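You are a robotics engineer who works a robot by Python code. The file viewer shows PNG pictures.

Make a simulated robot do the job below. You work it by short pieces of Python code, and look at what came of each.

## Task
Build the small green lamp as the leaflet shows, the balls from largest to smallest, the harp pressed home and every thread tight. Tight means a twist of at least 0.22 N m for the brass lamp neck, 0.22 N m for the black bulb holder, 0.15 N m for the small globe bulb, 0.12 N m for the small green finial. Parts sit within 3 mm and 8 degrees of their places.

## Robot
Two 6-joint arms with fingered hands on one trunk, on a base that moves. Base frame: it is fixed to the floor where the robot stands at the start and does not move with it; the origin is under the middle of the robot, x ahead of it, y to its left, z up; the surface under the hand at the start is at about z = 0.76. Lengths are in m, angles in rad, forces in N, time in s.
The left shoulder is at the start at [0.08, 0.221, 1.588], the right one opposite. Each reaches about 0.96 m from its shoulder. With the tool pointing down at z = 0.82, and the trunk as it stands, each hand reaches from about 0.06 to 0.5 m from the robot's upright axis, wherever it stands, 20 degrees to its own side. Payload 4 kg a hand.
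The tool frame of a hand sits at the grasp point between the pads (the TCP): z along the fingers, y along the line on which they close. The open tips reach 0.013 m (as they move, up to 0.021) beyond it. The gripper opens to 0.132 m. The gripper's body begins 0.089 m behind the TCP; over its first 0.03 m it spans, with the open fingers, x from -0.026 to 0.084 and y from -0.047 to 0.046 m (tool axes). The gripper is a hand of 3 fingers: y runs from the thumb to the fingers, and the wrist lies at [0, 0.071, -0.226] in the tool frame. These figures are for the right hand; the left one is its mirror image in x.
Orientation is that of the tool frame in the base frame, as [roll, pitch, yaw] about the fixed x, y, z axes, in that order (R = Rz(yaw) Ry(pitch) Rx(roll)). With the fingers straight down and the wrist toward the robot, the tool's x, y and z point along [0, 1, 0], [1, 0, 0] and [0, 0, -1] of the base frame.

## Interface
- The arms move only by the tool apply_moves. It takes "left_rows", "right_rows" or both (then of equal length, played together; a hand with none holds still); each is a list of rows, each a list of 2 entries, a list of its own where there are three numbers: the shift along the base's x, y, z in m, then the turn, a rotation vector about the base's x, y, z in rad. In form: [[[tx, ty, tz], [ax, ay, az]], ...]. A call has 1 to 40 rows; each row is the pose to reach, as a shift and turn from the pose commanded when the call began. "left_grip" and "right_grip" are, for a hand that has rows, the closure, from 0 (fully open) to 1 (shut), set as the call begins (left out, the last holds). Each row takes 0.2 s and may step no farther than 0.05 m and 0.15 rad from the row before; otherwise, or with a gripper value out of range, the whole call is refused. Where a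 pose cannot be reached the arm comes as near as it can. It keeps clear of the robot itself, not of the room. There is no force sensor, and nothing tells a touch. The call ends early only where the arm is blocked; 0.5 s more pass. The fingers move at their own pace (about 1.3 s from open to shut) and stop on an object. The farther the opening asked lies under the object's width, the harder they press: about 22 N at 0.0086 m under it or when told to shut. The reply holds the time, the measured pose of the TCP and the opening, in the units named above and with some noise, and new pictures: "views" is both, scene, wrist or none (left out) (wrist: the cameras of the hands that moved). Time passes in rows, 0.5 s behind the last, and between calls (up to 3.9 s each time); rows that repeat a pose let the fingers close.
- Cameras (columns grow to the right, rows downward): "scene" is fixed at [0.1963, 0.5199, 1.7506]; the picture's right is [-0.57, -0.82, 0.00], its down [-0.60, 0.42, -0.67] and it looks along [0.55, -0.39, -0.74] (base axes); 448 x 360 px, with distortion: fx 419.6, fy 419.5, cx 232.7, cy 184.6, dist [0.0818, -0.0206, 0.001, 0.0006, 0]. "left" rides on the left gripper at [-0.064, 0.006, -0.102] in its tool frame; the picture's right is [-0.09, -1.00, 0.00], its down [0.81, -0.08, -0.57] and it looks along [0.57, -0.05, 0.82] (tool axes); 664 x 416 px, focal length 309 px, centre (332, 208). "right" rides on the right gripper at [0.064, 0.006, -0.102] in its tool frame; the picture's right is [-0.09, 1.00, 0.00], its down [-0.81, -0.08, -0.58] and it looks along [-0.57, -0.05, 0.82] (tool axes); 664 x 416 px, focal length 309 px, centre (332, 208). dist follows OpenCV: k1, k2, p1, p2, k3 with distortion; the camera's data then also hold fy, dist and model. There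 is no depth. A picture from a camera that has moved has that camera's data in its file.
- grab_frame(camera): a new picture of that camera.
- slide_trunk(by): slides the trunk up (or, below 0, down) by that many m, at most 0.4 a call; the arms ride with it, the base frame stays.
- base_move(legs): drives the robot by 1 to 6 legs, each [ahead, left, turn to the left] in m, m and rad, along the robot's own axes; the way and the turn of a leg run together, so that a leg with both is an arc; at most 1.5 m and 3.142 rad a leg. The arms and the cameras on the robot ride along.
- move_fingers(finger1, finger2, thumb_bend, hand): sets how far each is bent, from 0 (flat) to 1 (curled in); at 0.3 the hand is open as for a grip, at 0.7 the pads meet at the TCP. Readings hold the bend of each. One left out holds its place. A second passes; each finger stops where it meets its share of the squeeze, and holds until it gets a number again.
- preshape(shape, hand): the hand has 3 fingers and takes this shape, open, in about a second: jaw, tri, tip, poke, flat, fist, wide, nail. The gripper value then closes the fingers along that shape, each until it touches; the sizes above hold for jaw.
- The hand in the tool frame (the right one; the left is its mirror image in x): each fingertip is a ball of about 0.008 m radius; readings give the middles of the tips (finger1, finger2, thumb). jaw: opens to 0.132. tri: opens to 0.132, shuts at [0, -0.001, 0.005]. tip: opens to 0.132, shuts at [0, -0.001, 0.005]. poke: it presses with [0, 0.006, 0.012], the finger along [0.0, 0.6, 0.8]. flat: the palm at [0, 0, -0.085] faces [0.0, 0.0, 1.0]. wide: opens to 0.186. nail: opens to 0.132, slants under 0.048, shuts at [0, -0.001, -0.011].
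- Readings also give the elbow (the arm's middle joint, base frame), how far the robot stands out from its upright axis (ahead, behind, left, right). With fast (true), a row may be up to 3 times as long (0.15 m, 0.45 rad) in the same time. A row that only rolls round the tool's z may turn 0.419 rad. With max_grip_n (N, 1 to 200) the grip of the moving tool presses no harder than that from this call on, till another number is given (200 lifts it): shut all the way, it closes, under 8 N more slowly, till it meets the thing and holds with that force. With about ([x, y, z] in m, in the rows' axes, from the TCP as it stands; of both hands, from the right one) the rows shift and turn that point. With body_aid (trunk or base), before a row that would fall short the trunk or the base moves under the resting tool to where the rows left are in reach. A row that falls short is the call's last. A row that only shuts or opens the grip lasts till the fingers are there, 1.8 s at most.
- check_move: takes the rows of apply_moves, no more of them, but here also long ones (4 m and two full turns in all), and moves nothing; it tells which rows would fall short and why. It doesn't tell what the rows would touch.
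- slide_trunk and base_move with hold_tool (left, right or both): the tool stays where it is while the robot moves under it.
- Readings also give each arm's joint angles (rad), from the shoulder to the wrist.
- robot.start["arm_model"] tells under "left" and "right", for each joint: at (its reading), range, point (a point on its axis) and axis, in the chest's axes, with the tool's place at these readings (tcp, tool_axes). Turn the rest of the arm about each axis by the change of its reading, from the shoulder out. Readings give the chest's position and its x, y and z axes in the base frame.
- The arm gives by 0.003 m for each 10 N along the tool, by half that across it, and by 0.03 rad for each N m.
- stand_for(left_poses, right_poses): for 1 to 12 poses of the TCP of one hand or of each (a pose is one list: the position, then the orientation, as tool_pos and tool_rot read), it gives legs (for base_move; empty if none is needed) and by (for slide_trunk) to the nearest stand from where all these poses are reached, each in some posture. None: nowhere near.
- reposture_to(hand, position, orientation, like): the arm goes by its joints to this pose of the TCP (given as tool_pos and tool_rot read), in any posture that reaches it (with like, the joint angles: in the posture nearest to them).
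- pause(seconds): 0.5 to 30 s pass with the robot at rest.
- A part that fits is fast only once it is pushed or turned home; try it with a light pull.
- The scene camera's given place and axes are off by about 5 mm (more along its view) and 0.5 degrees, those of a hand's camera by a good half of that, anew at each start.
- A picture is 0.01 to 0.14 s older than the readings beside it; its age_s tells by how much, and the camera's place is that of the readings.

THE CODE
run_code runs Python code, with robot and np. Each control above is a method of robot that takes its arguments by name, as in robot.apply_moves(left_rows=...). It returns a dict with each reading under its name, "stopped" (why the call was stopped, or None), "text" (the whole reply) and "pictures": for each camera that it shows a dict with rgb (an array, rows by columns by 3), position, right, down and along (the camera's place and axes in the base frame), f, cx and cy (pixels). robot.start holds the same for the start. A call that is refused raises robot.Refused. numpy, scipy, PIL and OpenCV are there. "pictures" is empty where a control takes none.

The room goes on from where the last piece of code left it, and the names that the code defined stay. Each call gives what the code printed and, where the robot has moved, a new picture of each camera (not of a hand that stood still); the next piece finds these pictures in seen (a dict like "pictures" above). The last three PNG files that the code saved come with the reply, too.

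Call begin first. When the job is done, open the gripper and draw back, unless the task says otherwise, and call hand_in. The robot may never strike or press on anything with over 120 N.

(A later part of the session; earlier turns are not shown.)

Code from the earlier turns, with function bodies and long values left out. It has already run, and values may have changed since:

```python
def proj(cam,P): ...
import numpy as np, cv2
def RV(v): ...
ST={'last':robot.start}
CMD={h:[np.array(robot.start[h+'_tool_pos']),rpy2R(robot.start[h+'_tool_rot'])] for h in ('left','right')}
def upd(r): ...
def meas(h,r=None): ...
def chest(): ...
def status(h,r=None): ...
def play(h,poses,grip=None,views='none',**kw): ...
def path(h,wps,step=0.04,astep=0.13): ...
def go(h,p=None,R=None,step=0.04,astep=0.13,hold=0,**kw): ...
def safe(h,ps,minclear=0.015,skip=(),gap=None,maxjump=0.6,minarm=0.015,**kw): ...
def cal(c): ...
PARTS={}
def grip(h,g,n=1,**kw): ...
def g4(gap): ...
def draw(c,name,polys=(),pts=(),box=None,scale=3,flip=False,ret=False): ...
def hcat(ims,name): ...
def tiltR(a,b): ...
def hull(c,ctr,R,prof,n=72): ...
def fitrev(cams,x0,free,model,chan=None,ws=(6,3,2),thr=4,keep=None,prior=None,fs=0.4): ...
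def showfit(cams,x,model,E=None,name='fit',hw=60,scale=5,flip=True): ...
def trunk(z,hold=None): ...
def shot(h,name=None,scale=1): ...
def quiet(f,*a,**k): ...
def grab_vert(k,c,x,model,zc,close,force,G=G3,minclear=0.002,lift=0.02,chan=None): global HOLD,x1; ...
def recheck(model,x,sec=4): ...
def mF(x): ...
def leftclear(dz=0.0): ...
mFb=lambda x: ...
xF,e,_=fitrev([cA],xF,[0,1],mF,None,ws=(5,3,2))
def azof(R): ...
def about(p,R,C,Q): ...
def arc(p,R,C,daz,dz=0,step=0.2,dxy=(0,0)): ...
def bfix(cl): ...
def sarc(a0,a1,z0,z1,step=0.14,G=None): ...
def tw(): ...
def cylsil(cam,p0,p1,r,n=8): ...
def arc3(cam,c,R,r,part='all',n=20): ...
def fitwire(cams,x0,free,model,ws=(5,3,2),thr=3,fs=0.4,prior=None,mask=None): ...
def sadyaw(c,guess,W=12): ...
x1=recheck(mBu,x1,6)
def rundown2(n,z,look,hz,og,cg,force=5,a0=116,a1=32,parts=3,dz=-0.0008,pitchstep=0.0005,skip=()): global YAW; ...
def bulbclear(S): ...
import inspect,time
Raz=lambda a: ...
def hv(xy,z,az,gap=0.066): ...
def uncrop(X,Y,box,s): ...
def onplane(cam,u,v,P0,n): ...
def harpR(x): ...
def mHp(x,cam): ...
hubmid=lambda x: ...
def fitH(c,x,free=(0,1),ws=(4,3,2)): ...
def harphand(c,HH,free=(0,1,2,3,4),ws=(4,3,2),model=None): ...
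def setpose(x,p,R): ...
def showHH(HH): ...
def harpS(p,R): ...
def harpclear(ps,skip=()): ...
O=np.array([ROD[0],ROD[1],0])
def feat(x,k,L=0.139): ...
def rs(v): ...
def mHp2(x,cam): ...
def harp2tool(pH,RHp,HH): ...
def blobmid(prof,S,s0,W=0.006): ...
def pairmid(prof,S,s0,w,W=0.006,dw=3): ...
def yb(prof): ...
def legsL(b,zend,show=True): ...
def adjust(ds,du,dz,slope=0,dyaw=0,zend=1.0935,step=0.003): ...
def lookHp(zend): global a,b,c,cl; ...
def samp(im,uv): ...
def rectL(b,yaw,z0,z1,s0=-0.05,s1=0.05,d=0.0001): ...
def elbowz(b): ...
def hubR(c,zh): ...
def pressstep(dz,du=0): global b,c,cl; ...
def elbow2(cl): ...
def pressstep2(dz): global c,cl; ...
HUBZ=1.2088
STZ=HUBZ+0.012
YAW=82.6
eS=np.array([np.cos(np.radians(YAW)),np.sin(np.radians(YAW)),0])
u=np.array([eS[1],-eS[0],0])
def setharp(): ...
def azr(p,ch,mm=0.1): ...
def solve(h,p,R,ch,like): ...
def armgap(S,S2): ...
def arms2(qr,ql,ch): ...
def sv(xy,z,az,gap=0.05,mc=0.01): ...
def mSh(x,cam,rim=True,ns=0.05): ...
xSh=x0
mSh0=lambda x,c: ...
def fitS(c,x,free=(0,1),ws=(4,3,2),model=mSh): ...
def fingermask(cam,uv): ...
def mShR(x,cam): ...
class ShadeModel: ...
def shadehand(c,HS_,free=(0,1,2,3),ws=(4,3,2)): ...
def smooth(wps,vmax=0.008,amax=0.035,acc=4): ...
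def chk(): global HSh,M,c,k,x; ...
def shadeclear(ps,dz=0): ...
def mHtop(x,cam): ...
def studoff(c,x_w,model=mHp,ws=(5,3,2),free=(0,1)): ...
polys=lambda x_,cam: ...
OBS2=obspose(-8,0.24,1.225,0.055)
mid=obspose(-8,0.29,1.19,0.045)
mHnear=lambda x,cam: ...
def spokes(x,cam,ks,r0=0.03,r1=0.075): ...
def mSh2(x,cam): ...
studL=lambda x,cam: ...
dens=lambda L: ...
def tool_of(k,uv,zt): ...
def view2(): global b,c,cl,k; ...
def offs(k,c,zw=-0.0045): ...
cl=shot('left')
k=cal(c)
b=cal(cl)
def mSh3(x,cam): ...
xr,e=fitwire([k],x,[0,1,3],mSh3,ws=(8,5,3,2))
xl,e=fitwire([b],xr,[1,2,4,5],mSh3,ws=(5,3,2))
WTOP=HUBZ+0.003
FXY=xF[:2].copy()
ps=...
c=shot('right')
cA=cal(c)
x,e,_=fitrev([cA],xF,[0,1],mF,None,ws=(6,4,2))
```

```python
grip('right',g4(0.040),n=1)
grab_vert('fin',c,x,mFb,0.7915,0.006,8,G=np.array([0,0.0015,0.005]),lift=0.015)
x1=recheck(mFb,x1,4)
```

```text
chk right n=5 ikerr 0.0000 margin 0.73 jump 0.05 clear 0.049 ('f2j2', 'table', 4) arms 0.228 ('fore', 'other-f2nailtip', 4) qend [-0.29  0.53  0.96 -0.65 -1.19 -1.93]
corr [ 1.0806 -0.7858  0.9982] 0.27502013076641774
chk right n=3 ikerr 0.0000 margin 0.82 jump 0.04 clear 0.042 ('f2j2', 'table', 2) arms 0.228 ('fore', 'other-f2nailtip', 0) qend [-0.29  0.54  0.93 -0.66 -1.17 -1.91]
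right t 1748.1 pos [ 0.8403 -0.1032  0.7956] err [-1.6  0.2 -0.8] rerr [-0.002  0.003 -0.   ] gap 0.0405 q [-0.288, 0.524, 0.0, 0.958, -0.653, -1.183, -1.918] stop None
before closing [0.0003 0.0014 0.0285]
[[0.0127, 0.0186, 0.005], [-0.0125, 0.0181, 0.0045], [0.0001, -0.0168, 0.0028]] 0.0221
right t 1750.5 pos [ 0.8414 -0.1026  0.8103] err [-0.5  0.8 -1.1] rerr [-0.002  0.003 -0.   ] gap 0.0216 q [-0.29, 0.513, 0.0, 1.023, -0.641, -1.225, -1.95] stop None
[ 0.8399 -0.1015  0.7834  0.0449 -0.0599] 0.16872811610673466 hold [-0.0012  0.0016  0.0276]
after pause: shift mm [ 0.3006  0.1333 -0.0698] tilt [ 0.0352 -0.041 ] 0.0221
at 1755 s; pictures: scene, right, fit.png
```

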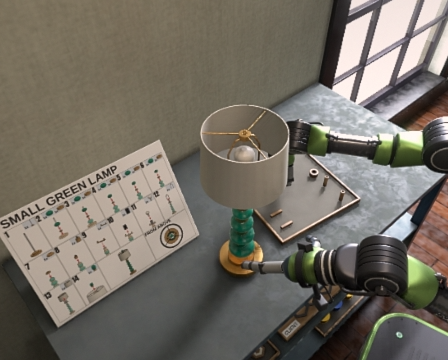

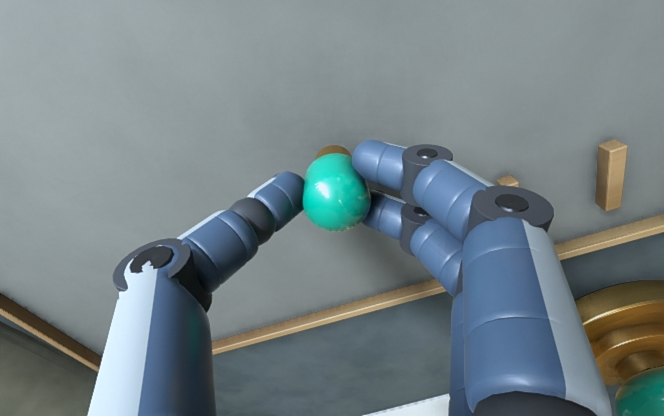

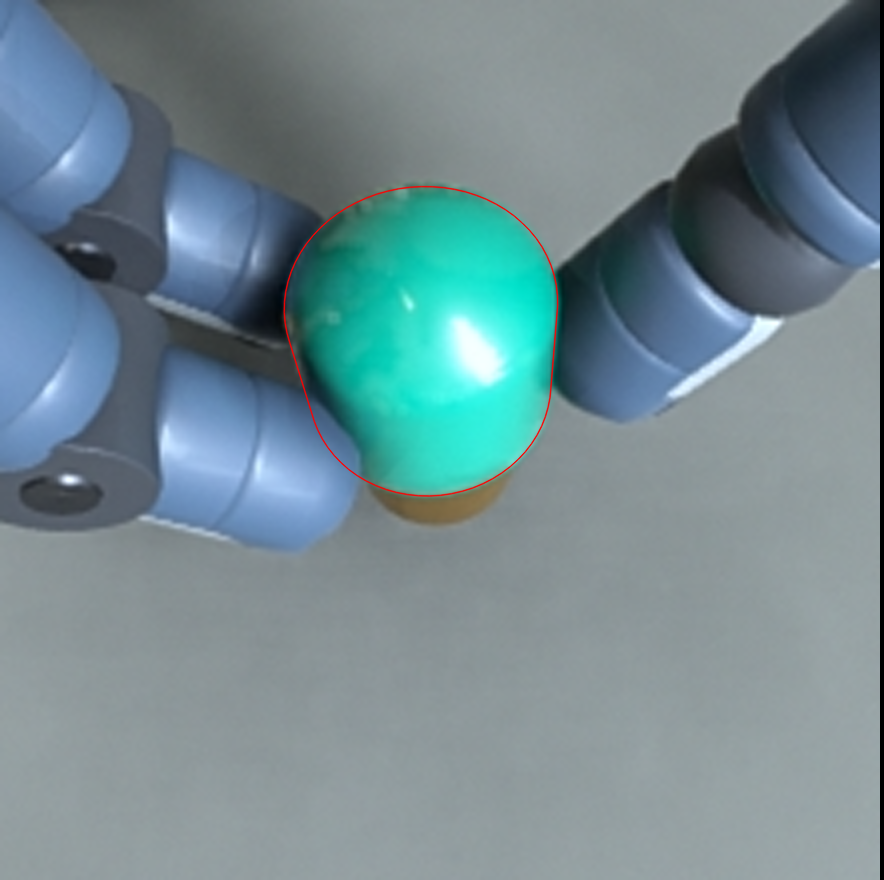

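```python
go('right',CMD['right'][0]+[0,0,0.09],step=0.015,hold=0)
trunk(1.586); status('right'); status('left')
GF=np.array([0,0.0015,0.0285])
ps=path('right',[((FXY[0],FXY[1],1.22),Raz(75),0.025),((0.80,-0.02,1.285),Raz(80),0.025),(O+[0,0,1.2555]-Raz(82)@GF+[0,0,0],Raz(82),0.02)])
print(ps[-1][0])
safe('right',ps,gap=0.022,minclear=0.02)
safe('left',path('left',[(OBS2[0],OBS2[1],0.02)]),minclear=0.01); go('left',hold=1)
go('right',CMD['right'][0]+[0,0,-0.022],step=0.008,hold=2); status('right')
c=shot('right'); cl=shot('left'); k=cal(c); b=cal(cl)
hcat([draw(k,None,box=(285,110,395,245),scale=6.5,flip=True,ret=True),draw(b,None,box=(280,165,376,275),scale=8,flip=True,ret=True)],'a')
```

```text
trunk [0.1907, -0.2747, 1.5845] None
right t 1759.0 pos [ 0.841  -0.1049  1.0899] err [0. 0. 0.] rerr [0. 0. 0.] gap 0.0221 q [-0.286, 0.508, 0.0, 1.292, -0.602, -1.442, -2.112] stop None
left t 1759.0 pos [0.5281 0.1704 1.2098] err [0. 0. 0.] rerr [0. 0. 0.] gap 0.1315 q [0.309, -0.274, 0.0, 2.402, 0.047, -1.065, -2.227] stop None
[0.7001 0.1441 1.284 ]
chk right n=21 ikerr 0.0000 margin 0.24 jump 0.07 clear 0.047 ('f2nailtip', 'stud', 19) arms 0.140 ('fore', 'other-fore', 20) qend [-0.71  0.98  1.   -0.67 -1.7  -2.05]
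chk left n=4 ikerr 0.0000 margin 0.17 jump 0.06 clear 0.041 ('f2nailtip', 'shadeOn', 3) arms 0.072 ('fore', 'other-fore', 3) qend [ 0.15 -0.07  2.38 -0.13 -1.3  -2.13]
right t 1767.2 pos [0.7008 0.1446 1.2628] err [0.7 0.5 0.8] rerr [ 0.001  0.001 -0.003] gap 0.0221 q [-0.71, 0.946, 0.0, 1.012, -0.667, -1.688, -2.035] stop None
at 1767 s; pictures: scene, right, left, a.png
```

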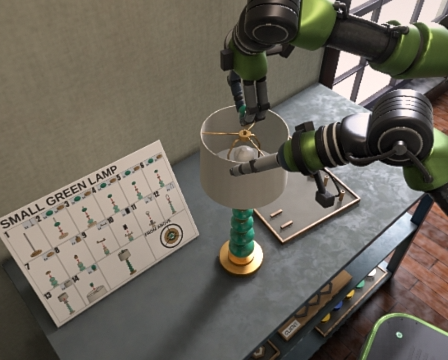

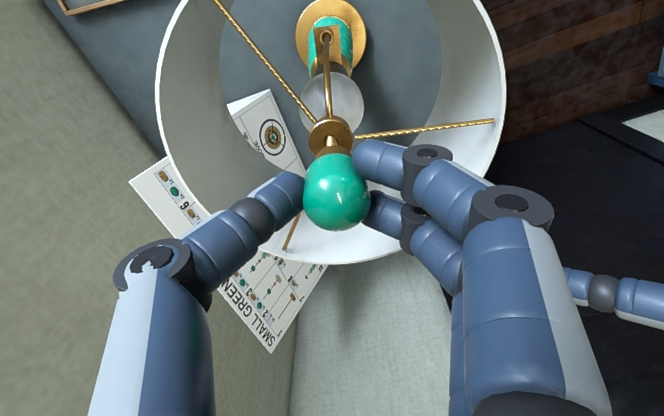

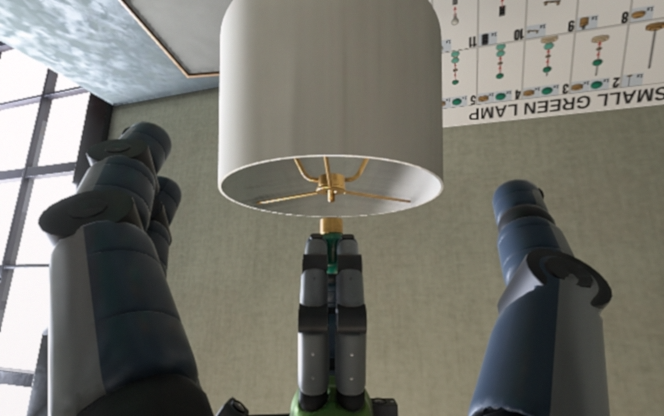

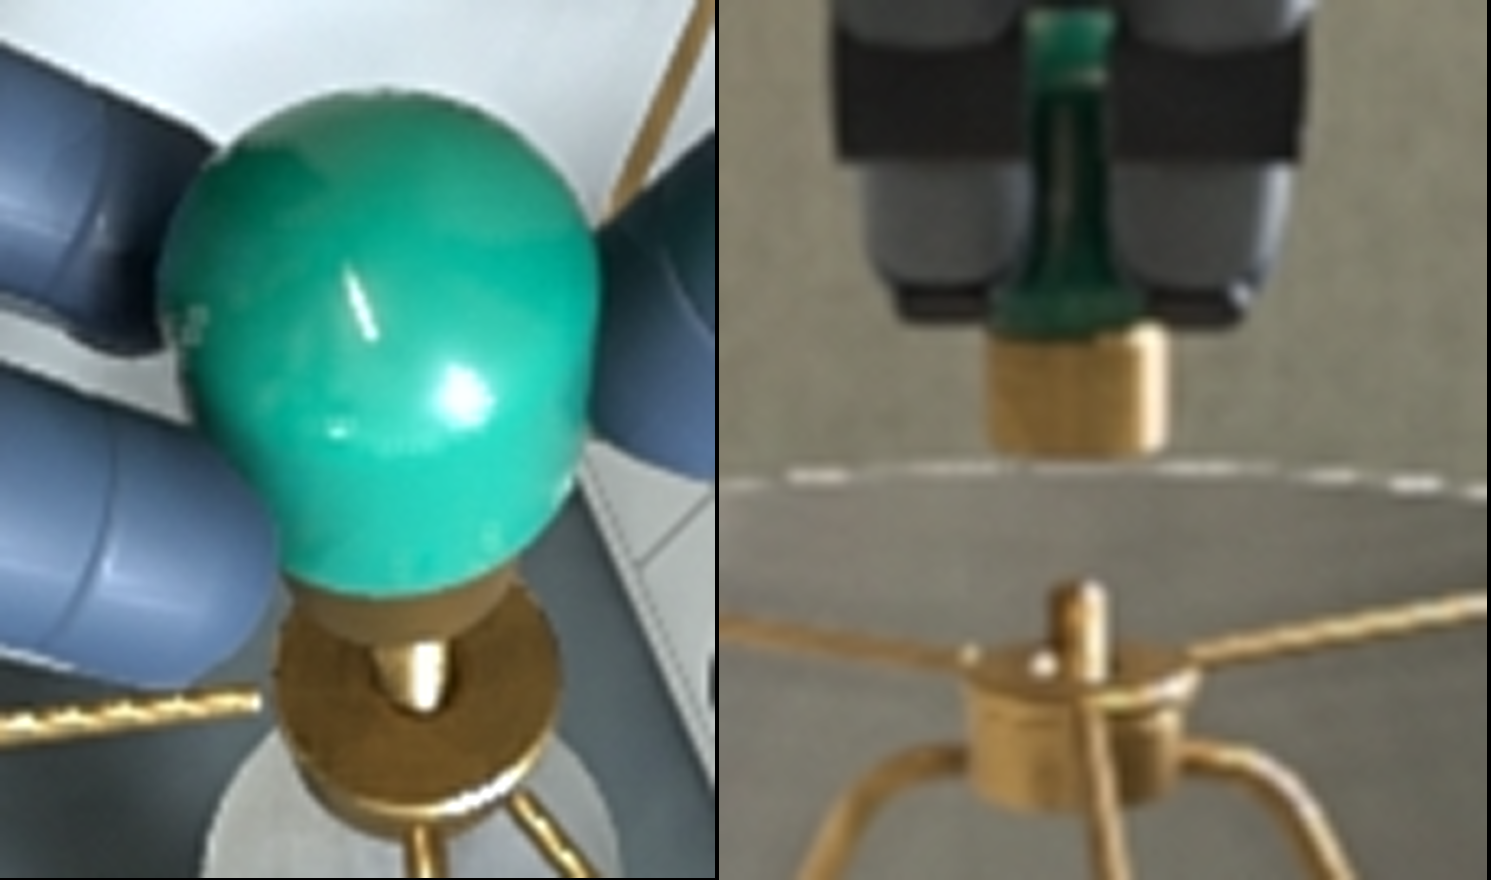

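```python
I3=np.eye(3)
def studM(x,cam):
    c_=x[:3]; Z=np.array([0,0,1.])
    if cam['hand']=='left': return cylsil(cam,c_+Z*0.005,c_+Z*0.0105,0.0026,8)+cylsil(cam,c_-Z*0.004,c_-Z*0.0005,0.011,6)+[arc3(cam,c_-Z*0.0095,I3,0.011,'near',16)[3:-3]]
    return cylsil(cam,c_+Z*0.003,c_+Z*0.008,0.0025,6)+[arc3(cam,c_-Z*0.0092,I3,0.0108,'near',16)]+cylsil(cam,c_-eS*0.024-Z*0.015,c_-eS*0.035-Z*0.037,0.0018,12)
def anchS(cc,ws=(4,3,2)):
    k=cal(cc); x0=np.r_[O[:2],HUBZ,0.]; x,e=fitwire([k],x0,[1,2] if k['hand']=='left' else [0,1],studM,ws=ws); d=dict(k); d['position']=k['position']-(x[:3]-x0[:3])
    print('  anchor',k['hand'],np.round((x[:3]-x0[:3])*1e3,1),round(e,2)); return d
def finM(x,cam):
    c_=x[:3]; R=tiltR(x[3],x[4]); Z=R[:,2]
    if cam['hand']=='left': return cylsil(cam,c_+Z*0.0015,c_+Z*0.0105,0.009,10)+[arc3(cam,c_+Z*0.0002,R,0.0088,'near',16)[2:-2]]
    H=hull(cam,c_,R,[(0.0101,0.012),(0.0131,0.0152),(0.0131,0.0331),(0.005,0.0373)])
    return [arc3(cam,c_+Z*0.0002,R,0.0088,'near',16)[2:-2],arc3(cam,c_+Z*0.0331,R,0.0131,'far',24),arc3(cam,c_+Z*0.0148,R,0.0129,'near',24)]
def measF(c,cl,x0,free=(0,1,2,3,4),show=True):
    k=anchS(c); b=anchS(cl); x,e=fitwire([k,b],x0,list(free),finM,ws=(5,3,2)); d=x[:3]-[O[0],O[1],STZ]; ax=tiltR(x[3],x[4])[:,2]
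    print('  finial bottom along %.1f across %.1f up %.1f  lean along %.3f across %.3f e %.2f'%(d@eS*1e3,d@u*1e3,d[2]*1e3,ax@eS,ax@u,e))
    if show: hcat([draw(k,None,polys=[dens(finM(x,k)+studM(np.r_[O[:2],HUBZ],k))],box=(285,110,395,245),scale=6.5,flip=True,ret=True),draw(b,None,polys=[dens(finM(x,b)+studM(np.r_[O[:2],HUBZ],b))],box=(290,165,366,245),scale=11,flip=True,ret=True)],'a')
    return x,k,b
x0=np.array([O[0],O[1],STZ+0.014,0,0]); xf,k,b=measF(c,cl,x0)
```

```text
anchor right [-0.  -0.9  0. ] 0.35
  anchor left [ 0.  -1.9  0.8] 0.18
  finial bottom along -0.6 across -0.3 up 14.1  lean along 0.087 across -0.040 e 0.22
at 1767 s; pictures: a.png
```

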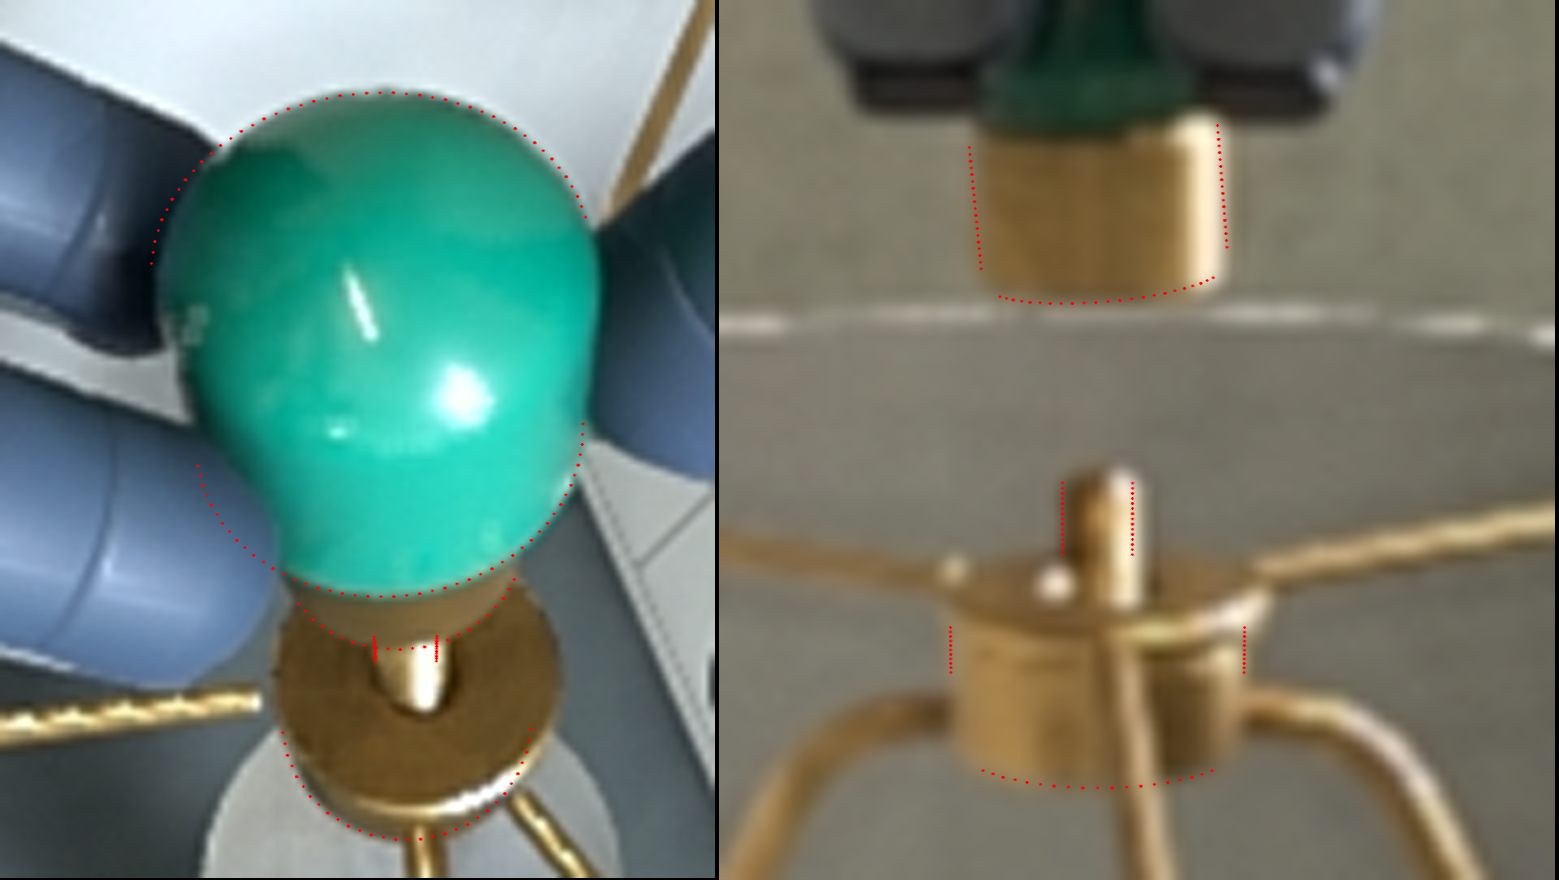

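```python
def finM(x,cam):
    c_=x[:3]; R=tiltR(x[3],x[4]); Z=R[:,2]
    if cam['hand']=='left': return cylsil(cam,c_+Z*0.001,c_+Z*0.0105,0.009,24)+[arc3(cam,c_+Z*0.0002,R,0.0088,'near',30)[4:-4]]
    return [arc3(cam,c_+Z*0.0002,R,0.0088,'near',16)[2:-2],arc3(cam,c_+Z*x[5],R,x[7],'far',24),arc3(cam,c_+Z*x[6],R,x[7]-0.0002,'near',24)]
x0=np.array([O[0],O[1],STZ+0.014,0,0,0.035,0.0148,0.0131])
xf,k,b=measF(c,cl,x0,free=(0,1,2,3,4,5,6,7)); print(xf)
```

```text
anchor right [-0.  -0.9  0. ] 0.35
  anchor left [ 0.  -1.9  0.8] 0.18
  finial bottom along -0.3 across -0.2 up 13.9  lean along 0.017 across -0.037 e 0.17
[ 0.6984  0.144   1.2347 -0.0213 -0.0349  0.0352  0.0167  0.0127]
at 1767 s; pictures: a.png
```

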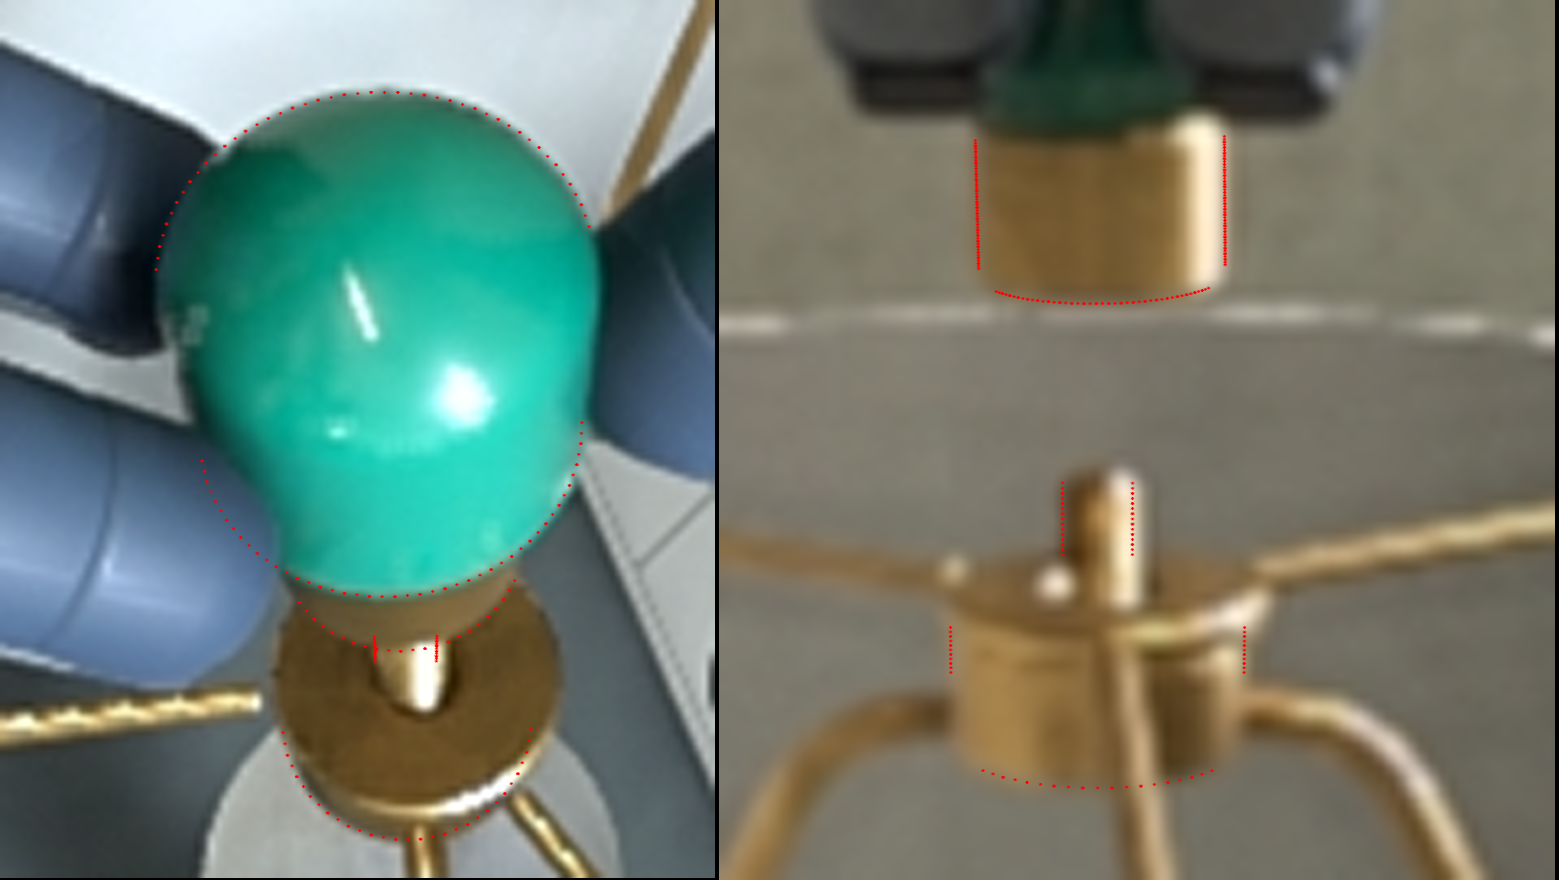

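```python
p,R=CMD['right']; lag=p-k['tool'][0]; ax=tiltR(xf[3],xf[4])[:,2]; Cb=xf[:3]+(p-meas('right')[0])
Cb=p+R@np.array([-0.0005,0.0008,0.028])
p2,R2=about(p,R,Cb,RV(np.cross(ax,[0,0,1])*0.9)); d=xf[:3]-[O[0],O[1],STZ]; sh=-np.r_[d[:2],0]
go('right',p2+sh,R2,step=0.002,astep=0.02); CB=Cb+sh
ps=arc(*CMD['right'],CB,44,dz=-0.0105,step=0.1); safe('right',ps,gap=0.022,minclear=0.002,skip=('shadeOn',)); go('right',hold=2); CB=CB+[0,0,-0.0105]; status('right')
c=shot('right'); cl=shot('left'); x0=xf.copy(); x0[:5]=[O[0],O[1],STZ+0.0034,0,0]
def studM(x,cam):
    c_=x[:3]; Z=np.array([0,0,1.])
    if cam['hand']=='left': return cylsil(cam,c_+Z*0.005,c_+Z*0.0075,0.0026,6)*int(SEE)+cylsil(cam,c_-Z*0.004,c_-Z*0.0005,0.011,6)+[arc3(cam,c_-Z*0.0095,I3,0.011,'near',16)[3:-3]]
    return [arc3(cam,c_-Z*0.0092,I3,0.0108,'near',16)]+cylsil(cam,c_-eS*0.024-Z*0.015,c_-eS*0.035-Z*0.037,0.0018,12)+cylsil(cam,c_-eS*0.036-Z*0.045,c_-eS*0.036-Z*0.09,0.0018,12)
SEE=True
xf2,k,b=measF(c,cl,x0,free=(0,1,2,3,4))
```

```text
chk right n=8 ikerr 0.0000 margin 0.27 jump 0.09 clear 0.022 ('f2nailtip', 'stud', 7) arms 0.081 ('fore', 'other-fore', 0) qend [-0.64  0.84  1.19 -0.26 -1.41 -2.74]
right t 1770.7 pos [0.7017 0.1472 1.2521] err [0.1 1.9 0.7] rerr [ 0.     0.009 -0.006] gap 0.0221 q [-0.646, 0.834, 0.0, 1.206, -0.258, -1.428, -2.73] stop None
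  anchor right [ 0.1 -0.3  0. ] 0.21
  anchor left [ 0.  -1.9  0.7] 0.26
  finial bottom along 1.0 across 0.1 up 3.6  lean along 0.007 across 0.016 e 0.21
at 1771 s; pictures: scene, right, a.png
```

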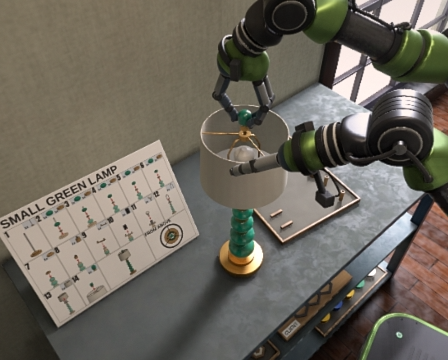

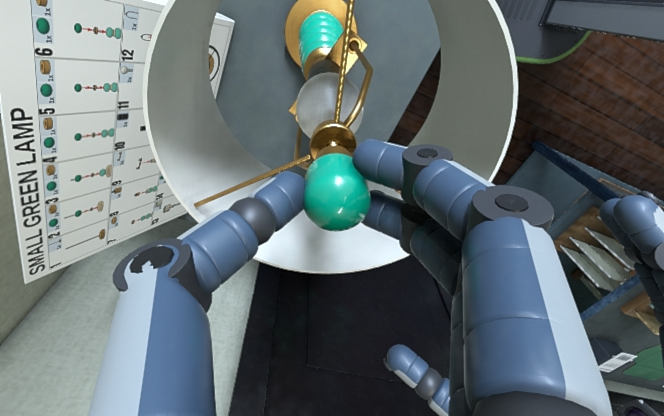

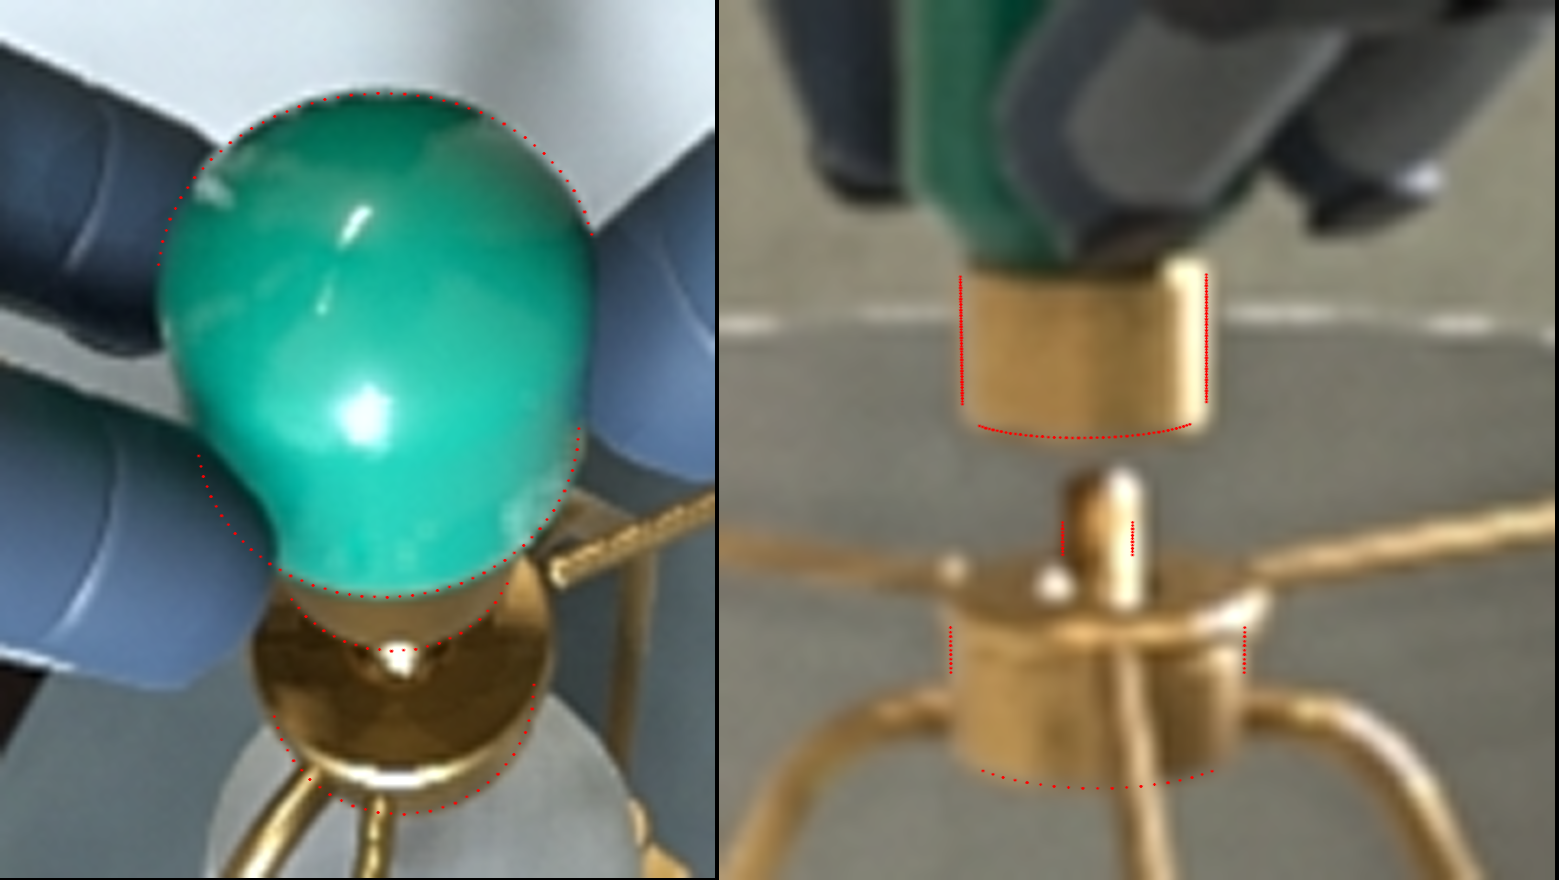

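```python
B0=b
def finL(cl,zg):
    b=bfix(cl); x=xf2.copy(); x[:5]=[O[0],O[1],zg,0,0]
    x,e=fitwire([b],x,[1,2],finM,ws=(3,2)); x,e=fitwire([b],x,[1,2,3],finM,ws=(2,)); ax=tiltR(x[3],x[4])[:,2]
    return x[2],(x[:3]-O)@eS,ax@eS,e
def stepF(dv,zg):
    global c,cl,CB
    go('right',CMD['right'][0]+dv,step=0.0015,hold=2); CB=CB+dv; cl=shot('left'); z,s,l,e=finL(cl,zg)
    print('  cmd z %.4f bottom-studtop %.1f along %.1f lean %.3f e %.2f lag'%(CMD['right'][0][2],(z-STZ)*1e3,s*1e3,l,e),np.round((meas('right')[0]-CMD['right'][0])*1e3,1)); return z
z=stepF(-eS*0.0012+[0,0,-0.002],STZ+0.0016)
for i in range(3): z=stepF(np.array([0,0,-0.0017]),z-0.0012)
def viewF():
    global c,cl
    c=shot('right'); cl=shot('left'); hcat([draw(cal(c),None,box=(285,110,395,245),scale=6.5,flip=True,ret=True),draw(bfix(cl),None,box=(290,165,366,245),scale=11,flip=True,ret=True)],'a')
viewF()
```

```text
cmd z 1.2494 bottom-studtop 1.4 along -0.3 lean -0.001 e 0.20 lag [0.6 1.8 0.5]
  cmd z 1.2477 bottom-studtop 0.2 along -0.6 lean -0.009 e 0.20 lag [0.5 1.  0.8]
  cmd z 1.2460 bottom-studtop -1.9 along -0.6 lean -0.025 e 0.25 lag [0.4 1.4 2.1]
  cmd z 1.2443 bottom-studtop -3.9 along -0.5 lean 0.003 e 0.20 lag [0.3 1.8 0.5]
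at 1774 s; pictures: scene, right, a.png
```

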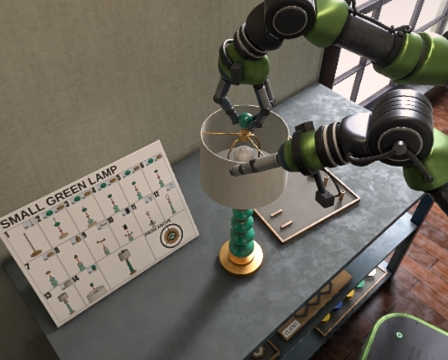

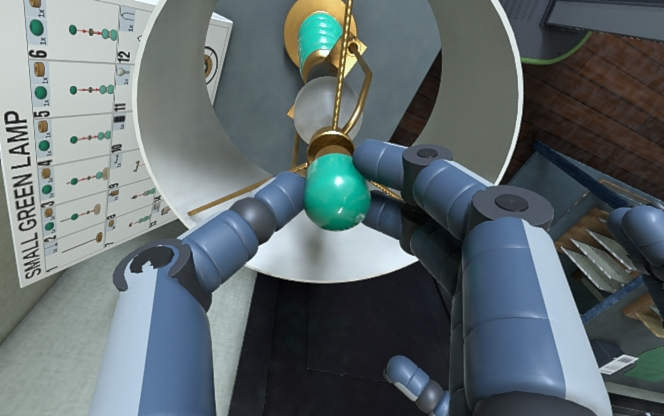

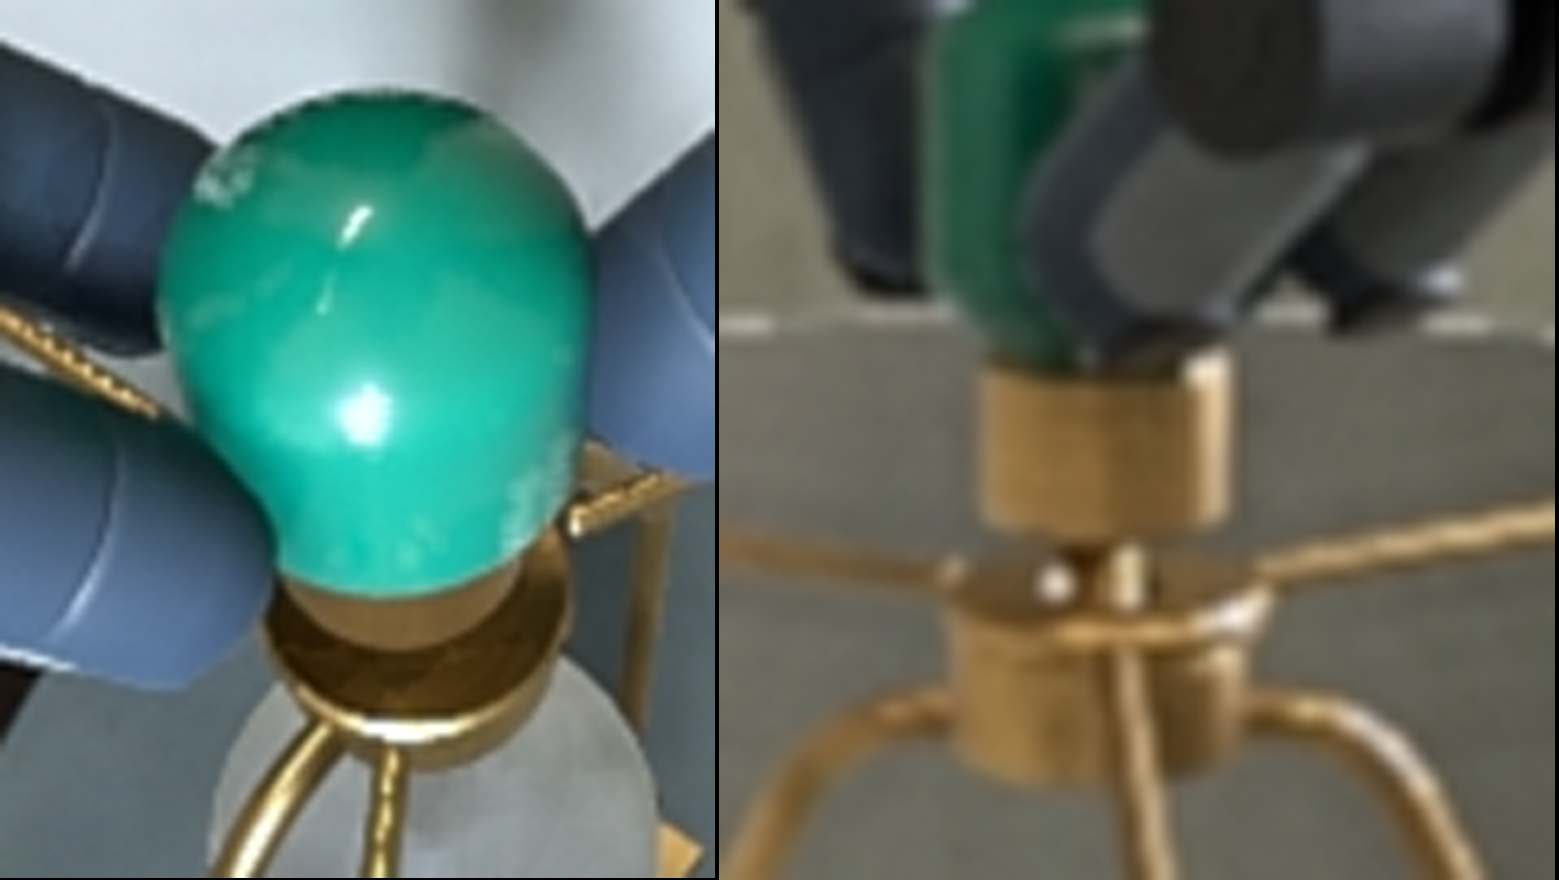

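```python
for i in range(4):
    z0=z; z=stepF(np.array([0,0,-0.0011])+(eS*0.0003 if i==0 else 0),z-0.0006)
    if z0-z<0.0004: break
viewF()
```

```text
cmd z 1.2432 bottom-studtop -4.8 along -0.5 lean 0.011 e 0.21 lag [-0.4  1.6  2.7]
  cmd z 1.2421 bottom-studtop -6.8 along -0.2 lean -0.005 e 0.21 lag [-0.8  1.7  0.4]
  cmd z 1.2410 bottom-studtop -6.5 along -0.3 lean 0.002 e 0.21 lag [-0.5  1.6  1.4]
at 1777 s; pictures: scene, a.png
```

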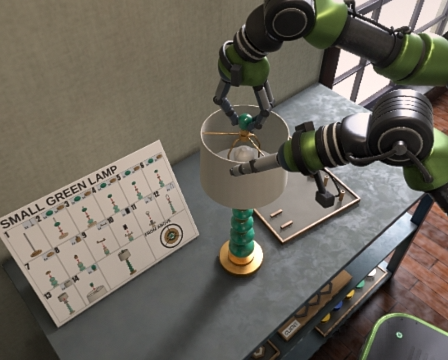

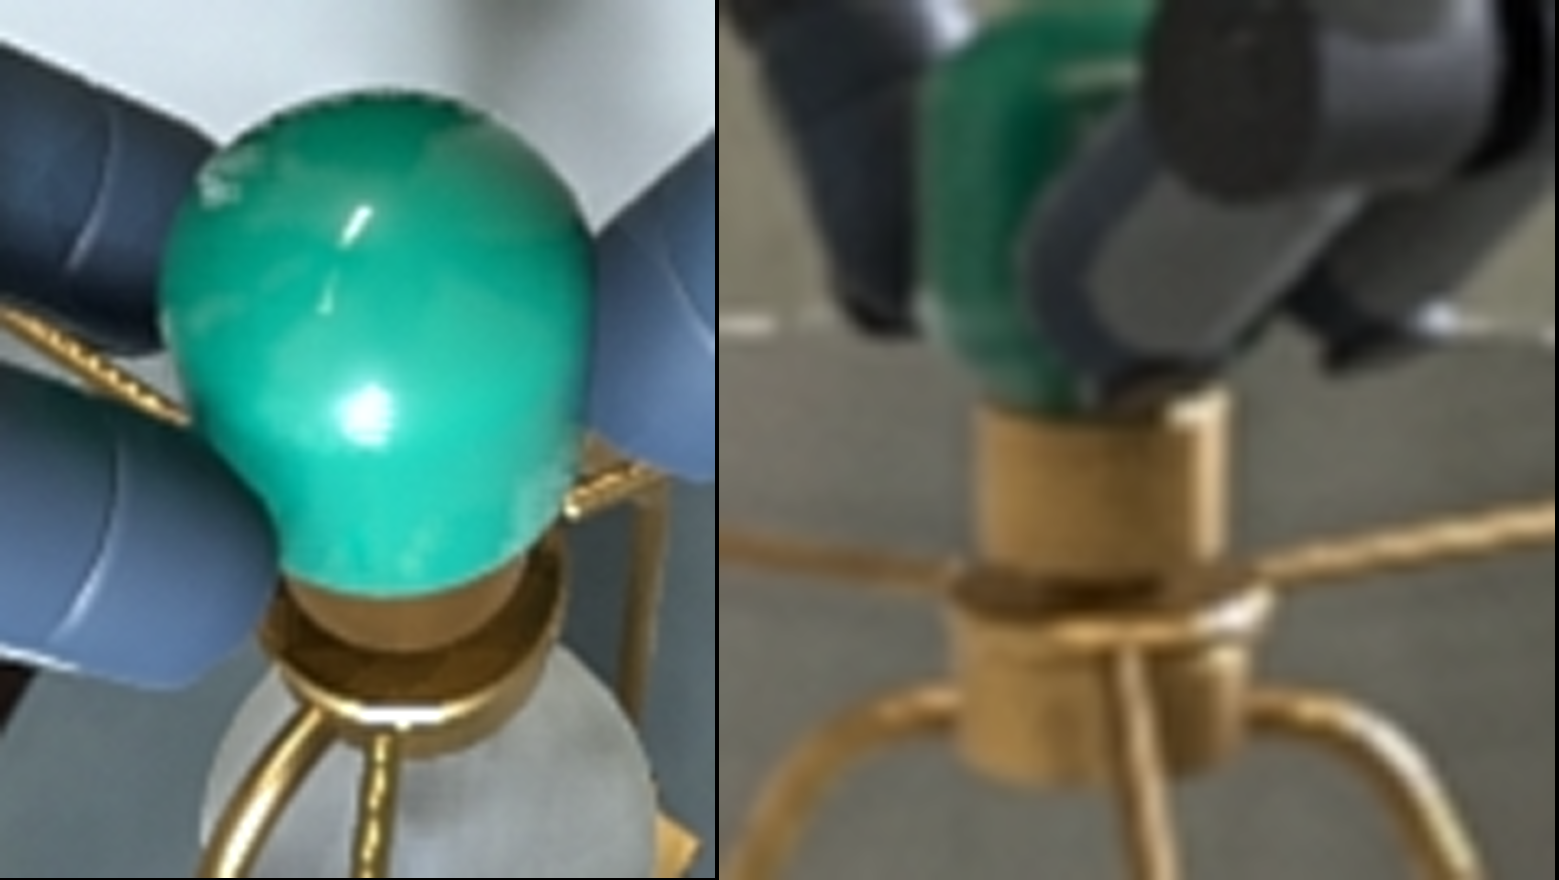

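```python
def shadeyaw(cl,g):
    b=bfix(cl); x=xSh.copy(); x[:6]=[O[0],O[1]-0.0005,WTOP,np.radians(g),0,0]
    m=lambda x,cam:spokes(x,cam,(0,),0.016,0.042)
    best=None
    for dg in (0,-6,-12):
        x[3]=np.radians(g+dg)
        try: xx,e=fitwire([b],x,[3],m,ws=(3,2))
        except Exception: continue
        P=np.concatenate([(l1+l2)/2 for l1,l2 in [m(xx,b)]]); v=samp(b['rgb'].astype(float),proj(b,P)); sc=(v[:,0]-v[:,2]).mean()
        if best is None or sc>best[0]: best=(sc,np.degrees(xx[3]))
    return best[1]
def monitor(zg):
    global c,cl
    t=tw()[2]; c=shot('right'); cl=shot('left'); z,s,l,e=finL(cl,zg); xs,es,_=sadyaw(c,YAW,W=0)
    print('  az %.0f twist %.4f gap to washer %.1f along %.1f lean %.3f saddle %.1f (%.2f) shade %.1f lag'%(azof(CMD['right'][1]),t,(z-WTOP)*1e3,s*1e3,l,np.degrees(xs[3]),es,shadeyaw(cl,SHY)),np.round((meas('right')[0]-CMD['right'][0])*1e3,1)); return z,t,np.degrees(xs[3])
SHY=175.3; z,t,y=monitor(z)
for i in range(4):
    ps=arc(*CMD['right'],CB,-20,dz=-0.00012,step=0.1); quiet(safe,'right',ps,gap=0.022,minclear=0.001,skip=('shadeOn','stud','hub')); z,t,y=monitor(z)
viewF()
```

```text
az 126 twist -0.0062 gap to washer 2.5 along -0.3 lean 0.004 saddle 82.9 (0.30) shade 166.4 lag [-0.5  1.6  1.4]
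  az 106 twist -0.0051 gap to washer 2.0 along 0.1 lean -0.020 saddle 82.2 (0.41) shade 163.6 lag [-0.9  1.8  1.7]
  az 86 twist -0.0061 gap to washer 2.0 along 0.2 lean -0.018 saddle 82.8 (0.21) shade 163.9 lag [-1.   2.1  1.7]
  az 66 twist -0.0040 gap to washer 2.1 along -0.7 lean 0.038 saddle 83.8 (0.28) shade 162.6 lag [0.5 2.2 0.2]
  az 46 twist -0.0060 gap to washer 2.1 along 0.1 lean 0.007 saddle 82.4 (0.33) shade 164.2 lag [0.6 2.4 0.4]
at 1782 s; pictures: scene, right, a.png
```

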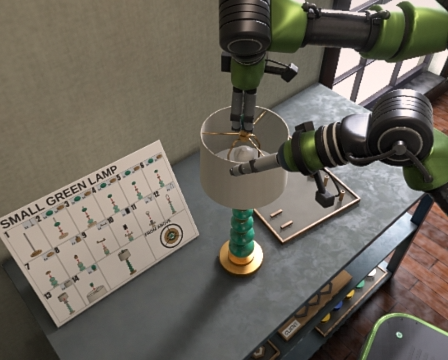

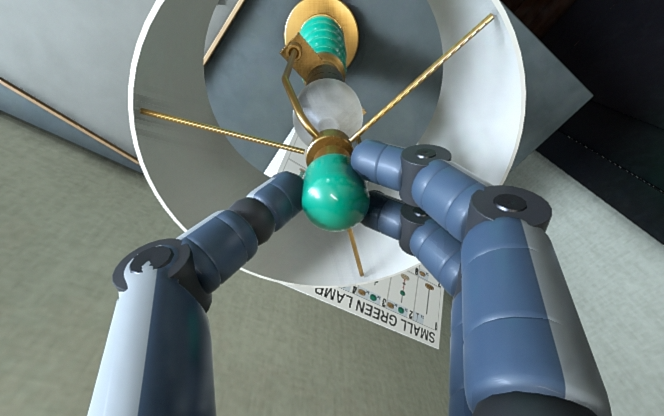

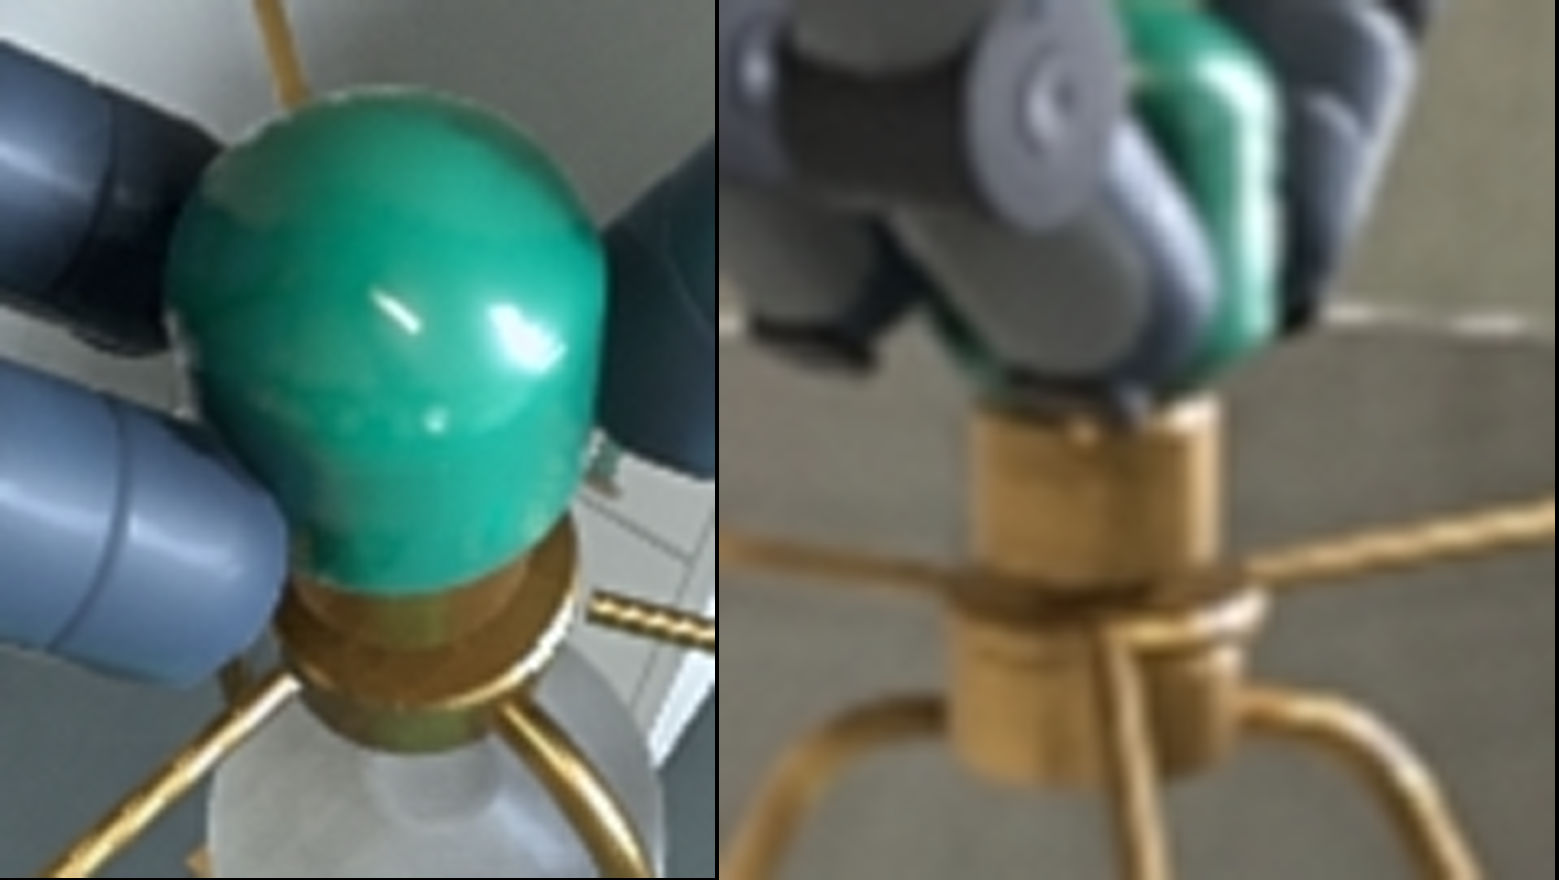

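```python
print(CB,CMD['right'][0])
AXC=CB[:2].copy(); GS=np.array([0,0.0012,0]); SKF=('shadeOn','stud','hub')
def shadeyawR(c,g):
    x=xSh.copy(); x[:6]=[O[0],O[1],WTOP,np.radians(g),0,0]; k=cal(c); az=azof(k['tool'][1])
    ks=[i for i in range(3) if abs(((g+120*i-az)+180)%360-180)>95]
    x,e=fitwire([k],x,[0,1,3] if len(ks)>1 else [3],lambda x,cam:spokes(x,cam,ks,0.03,0.078),ws=(6,3,2)); return np.degrees(x[3])
def monitor(zg):
    global c,cl
    t=tw()[2]; c=shot('right'); cl=shot('left'); z,s,l,e=finL(cl,zg); xs,es,_=sadyaw(c,YAW,W=0)
    print('  az %.0f twist %.4f gap %.1f along %.1f lean %.3f saddle %.1f (%.2f) shade %.1f lag'%(azof(CMD['right'][1]),t,(z-WTOP)*1e3,s*1e3,l,np.degrees(xs[3]),es,shadeyawR(c,SHY)),np.round((meas('right')[0]-CMD['right'][0])*1e3,1),np.round(np.array(ST['last']['right_fingertips'])[:,1]*1e3,1)); return z,t,np.degrees(xs[3])
def fstroke(zt,force=8,a0=126,a1=45,parts=3,dz=-0.0007):
    global z
    grip('right',g4(0.040),n=1)
    quiet(safe,'right',sarc(azof(CMD['right'][1]),a0,CMD['right'][0][2],zt,step=0.14),gap=0.04,minclear=0.001,skip=SKF); go('right',hold=1)
    print(' open:'); z,t0,y=monitor(z)
    grip('right',g4(0.008),n=1,max_grip_n=force); T=[]
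    for j in range(parts):
        a=azof(CMD['right'][1]); zz=CMD['right'][0][2]; play('right',sarc(a,a-(a0-a1)/parts,zz,zz+dz/parts,step=0.13)); z,t,y=monitor(z); T.append(t)
        if YAW-y>3.5: print('lamp turned?'); break
    return T
T=fstroke(1.2410); viewF()
```

```text
[0.6995 0.1441 1.2131] [0.7001 0.1422 1.2406]
 open:
  az 126 twist -0.0075 gap 2.1 along 0.1 lean 0.022 saddle 82.5 (0.30) shade 174.9 lag [0.1 2.4 1. ] [ 27.   26.6 -28.2]
  az 99 twist -0.0003 gap 1.8 along 0.1 lean -0.010 saddle 83.8 (0.52) shade 174.8 lag [0.7 1.5 1. ] [ 16.9  15.5 -17.7]
  az 72 twist -0.0030 gap 1.9 along 0.2 lean -0.019 saddle 80.4 (0.67) shade 174.2 lag [0.9 0.5 0.8] [ 17.1  15.5 -17.7]
  az 45 twist -0.0048 gap 1.8 along 0.6 lean -0.003 saddle 82.5 (0.36) shade 174.1 lag [0.9 1.  0.7] [ 17.1  15.5 -17.7]
at 1792 s; pictures: scene, a.png
```

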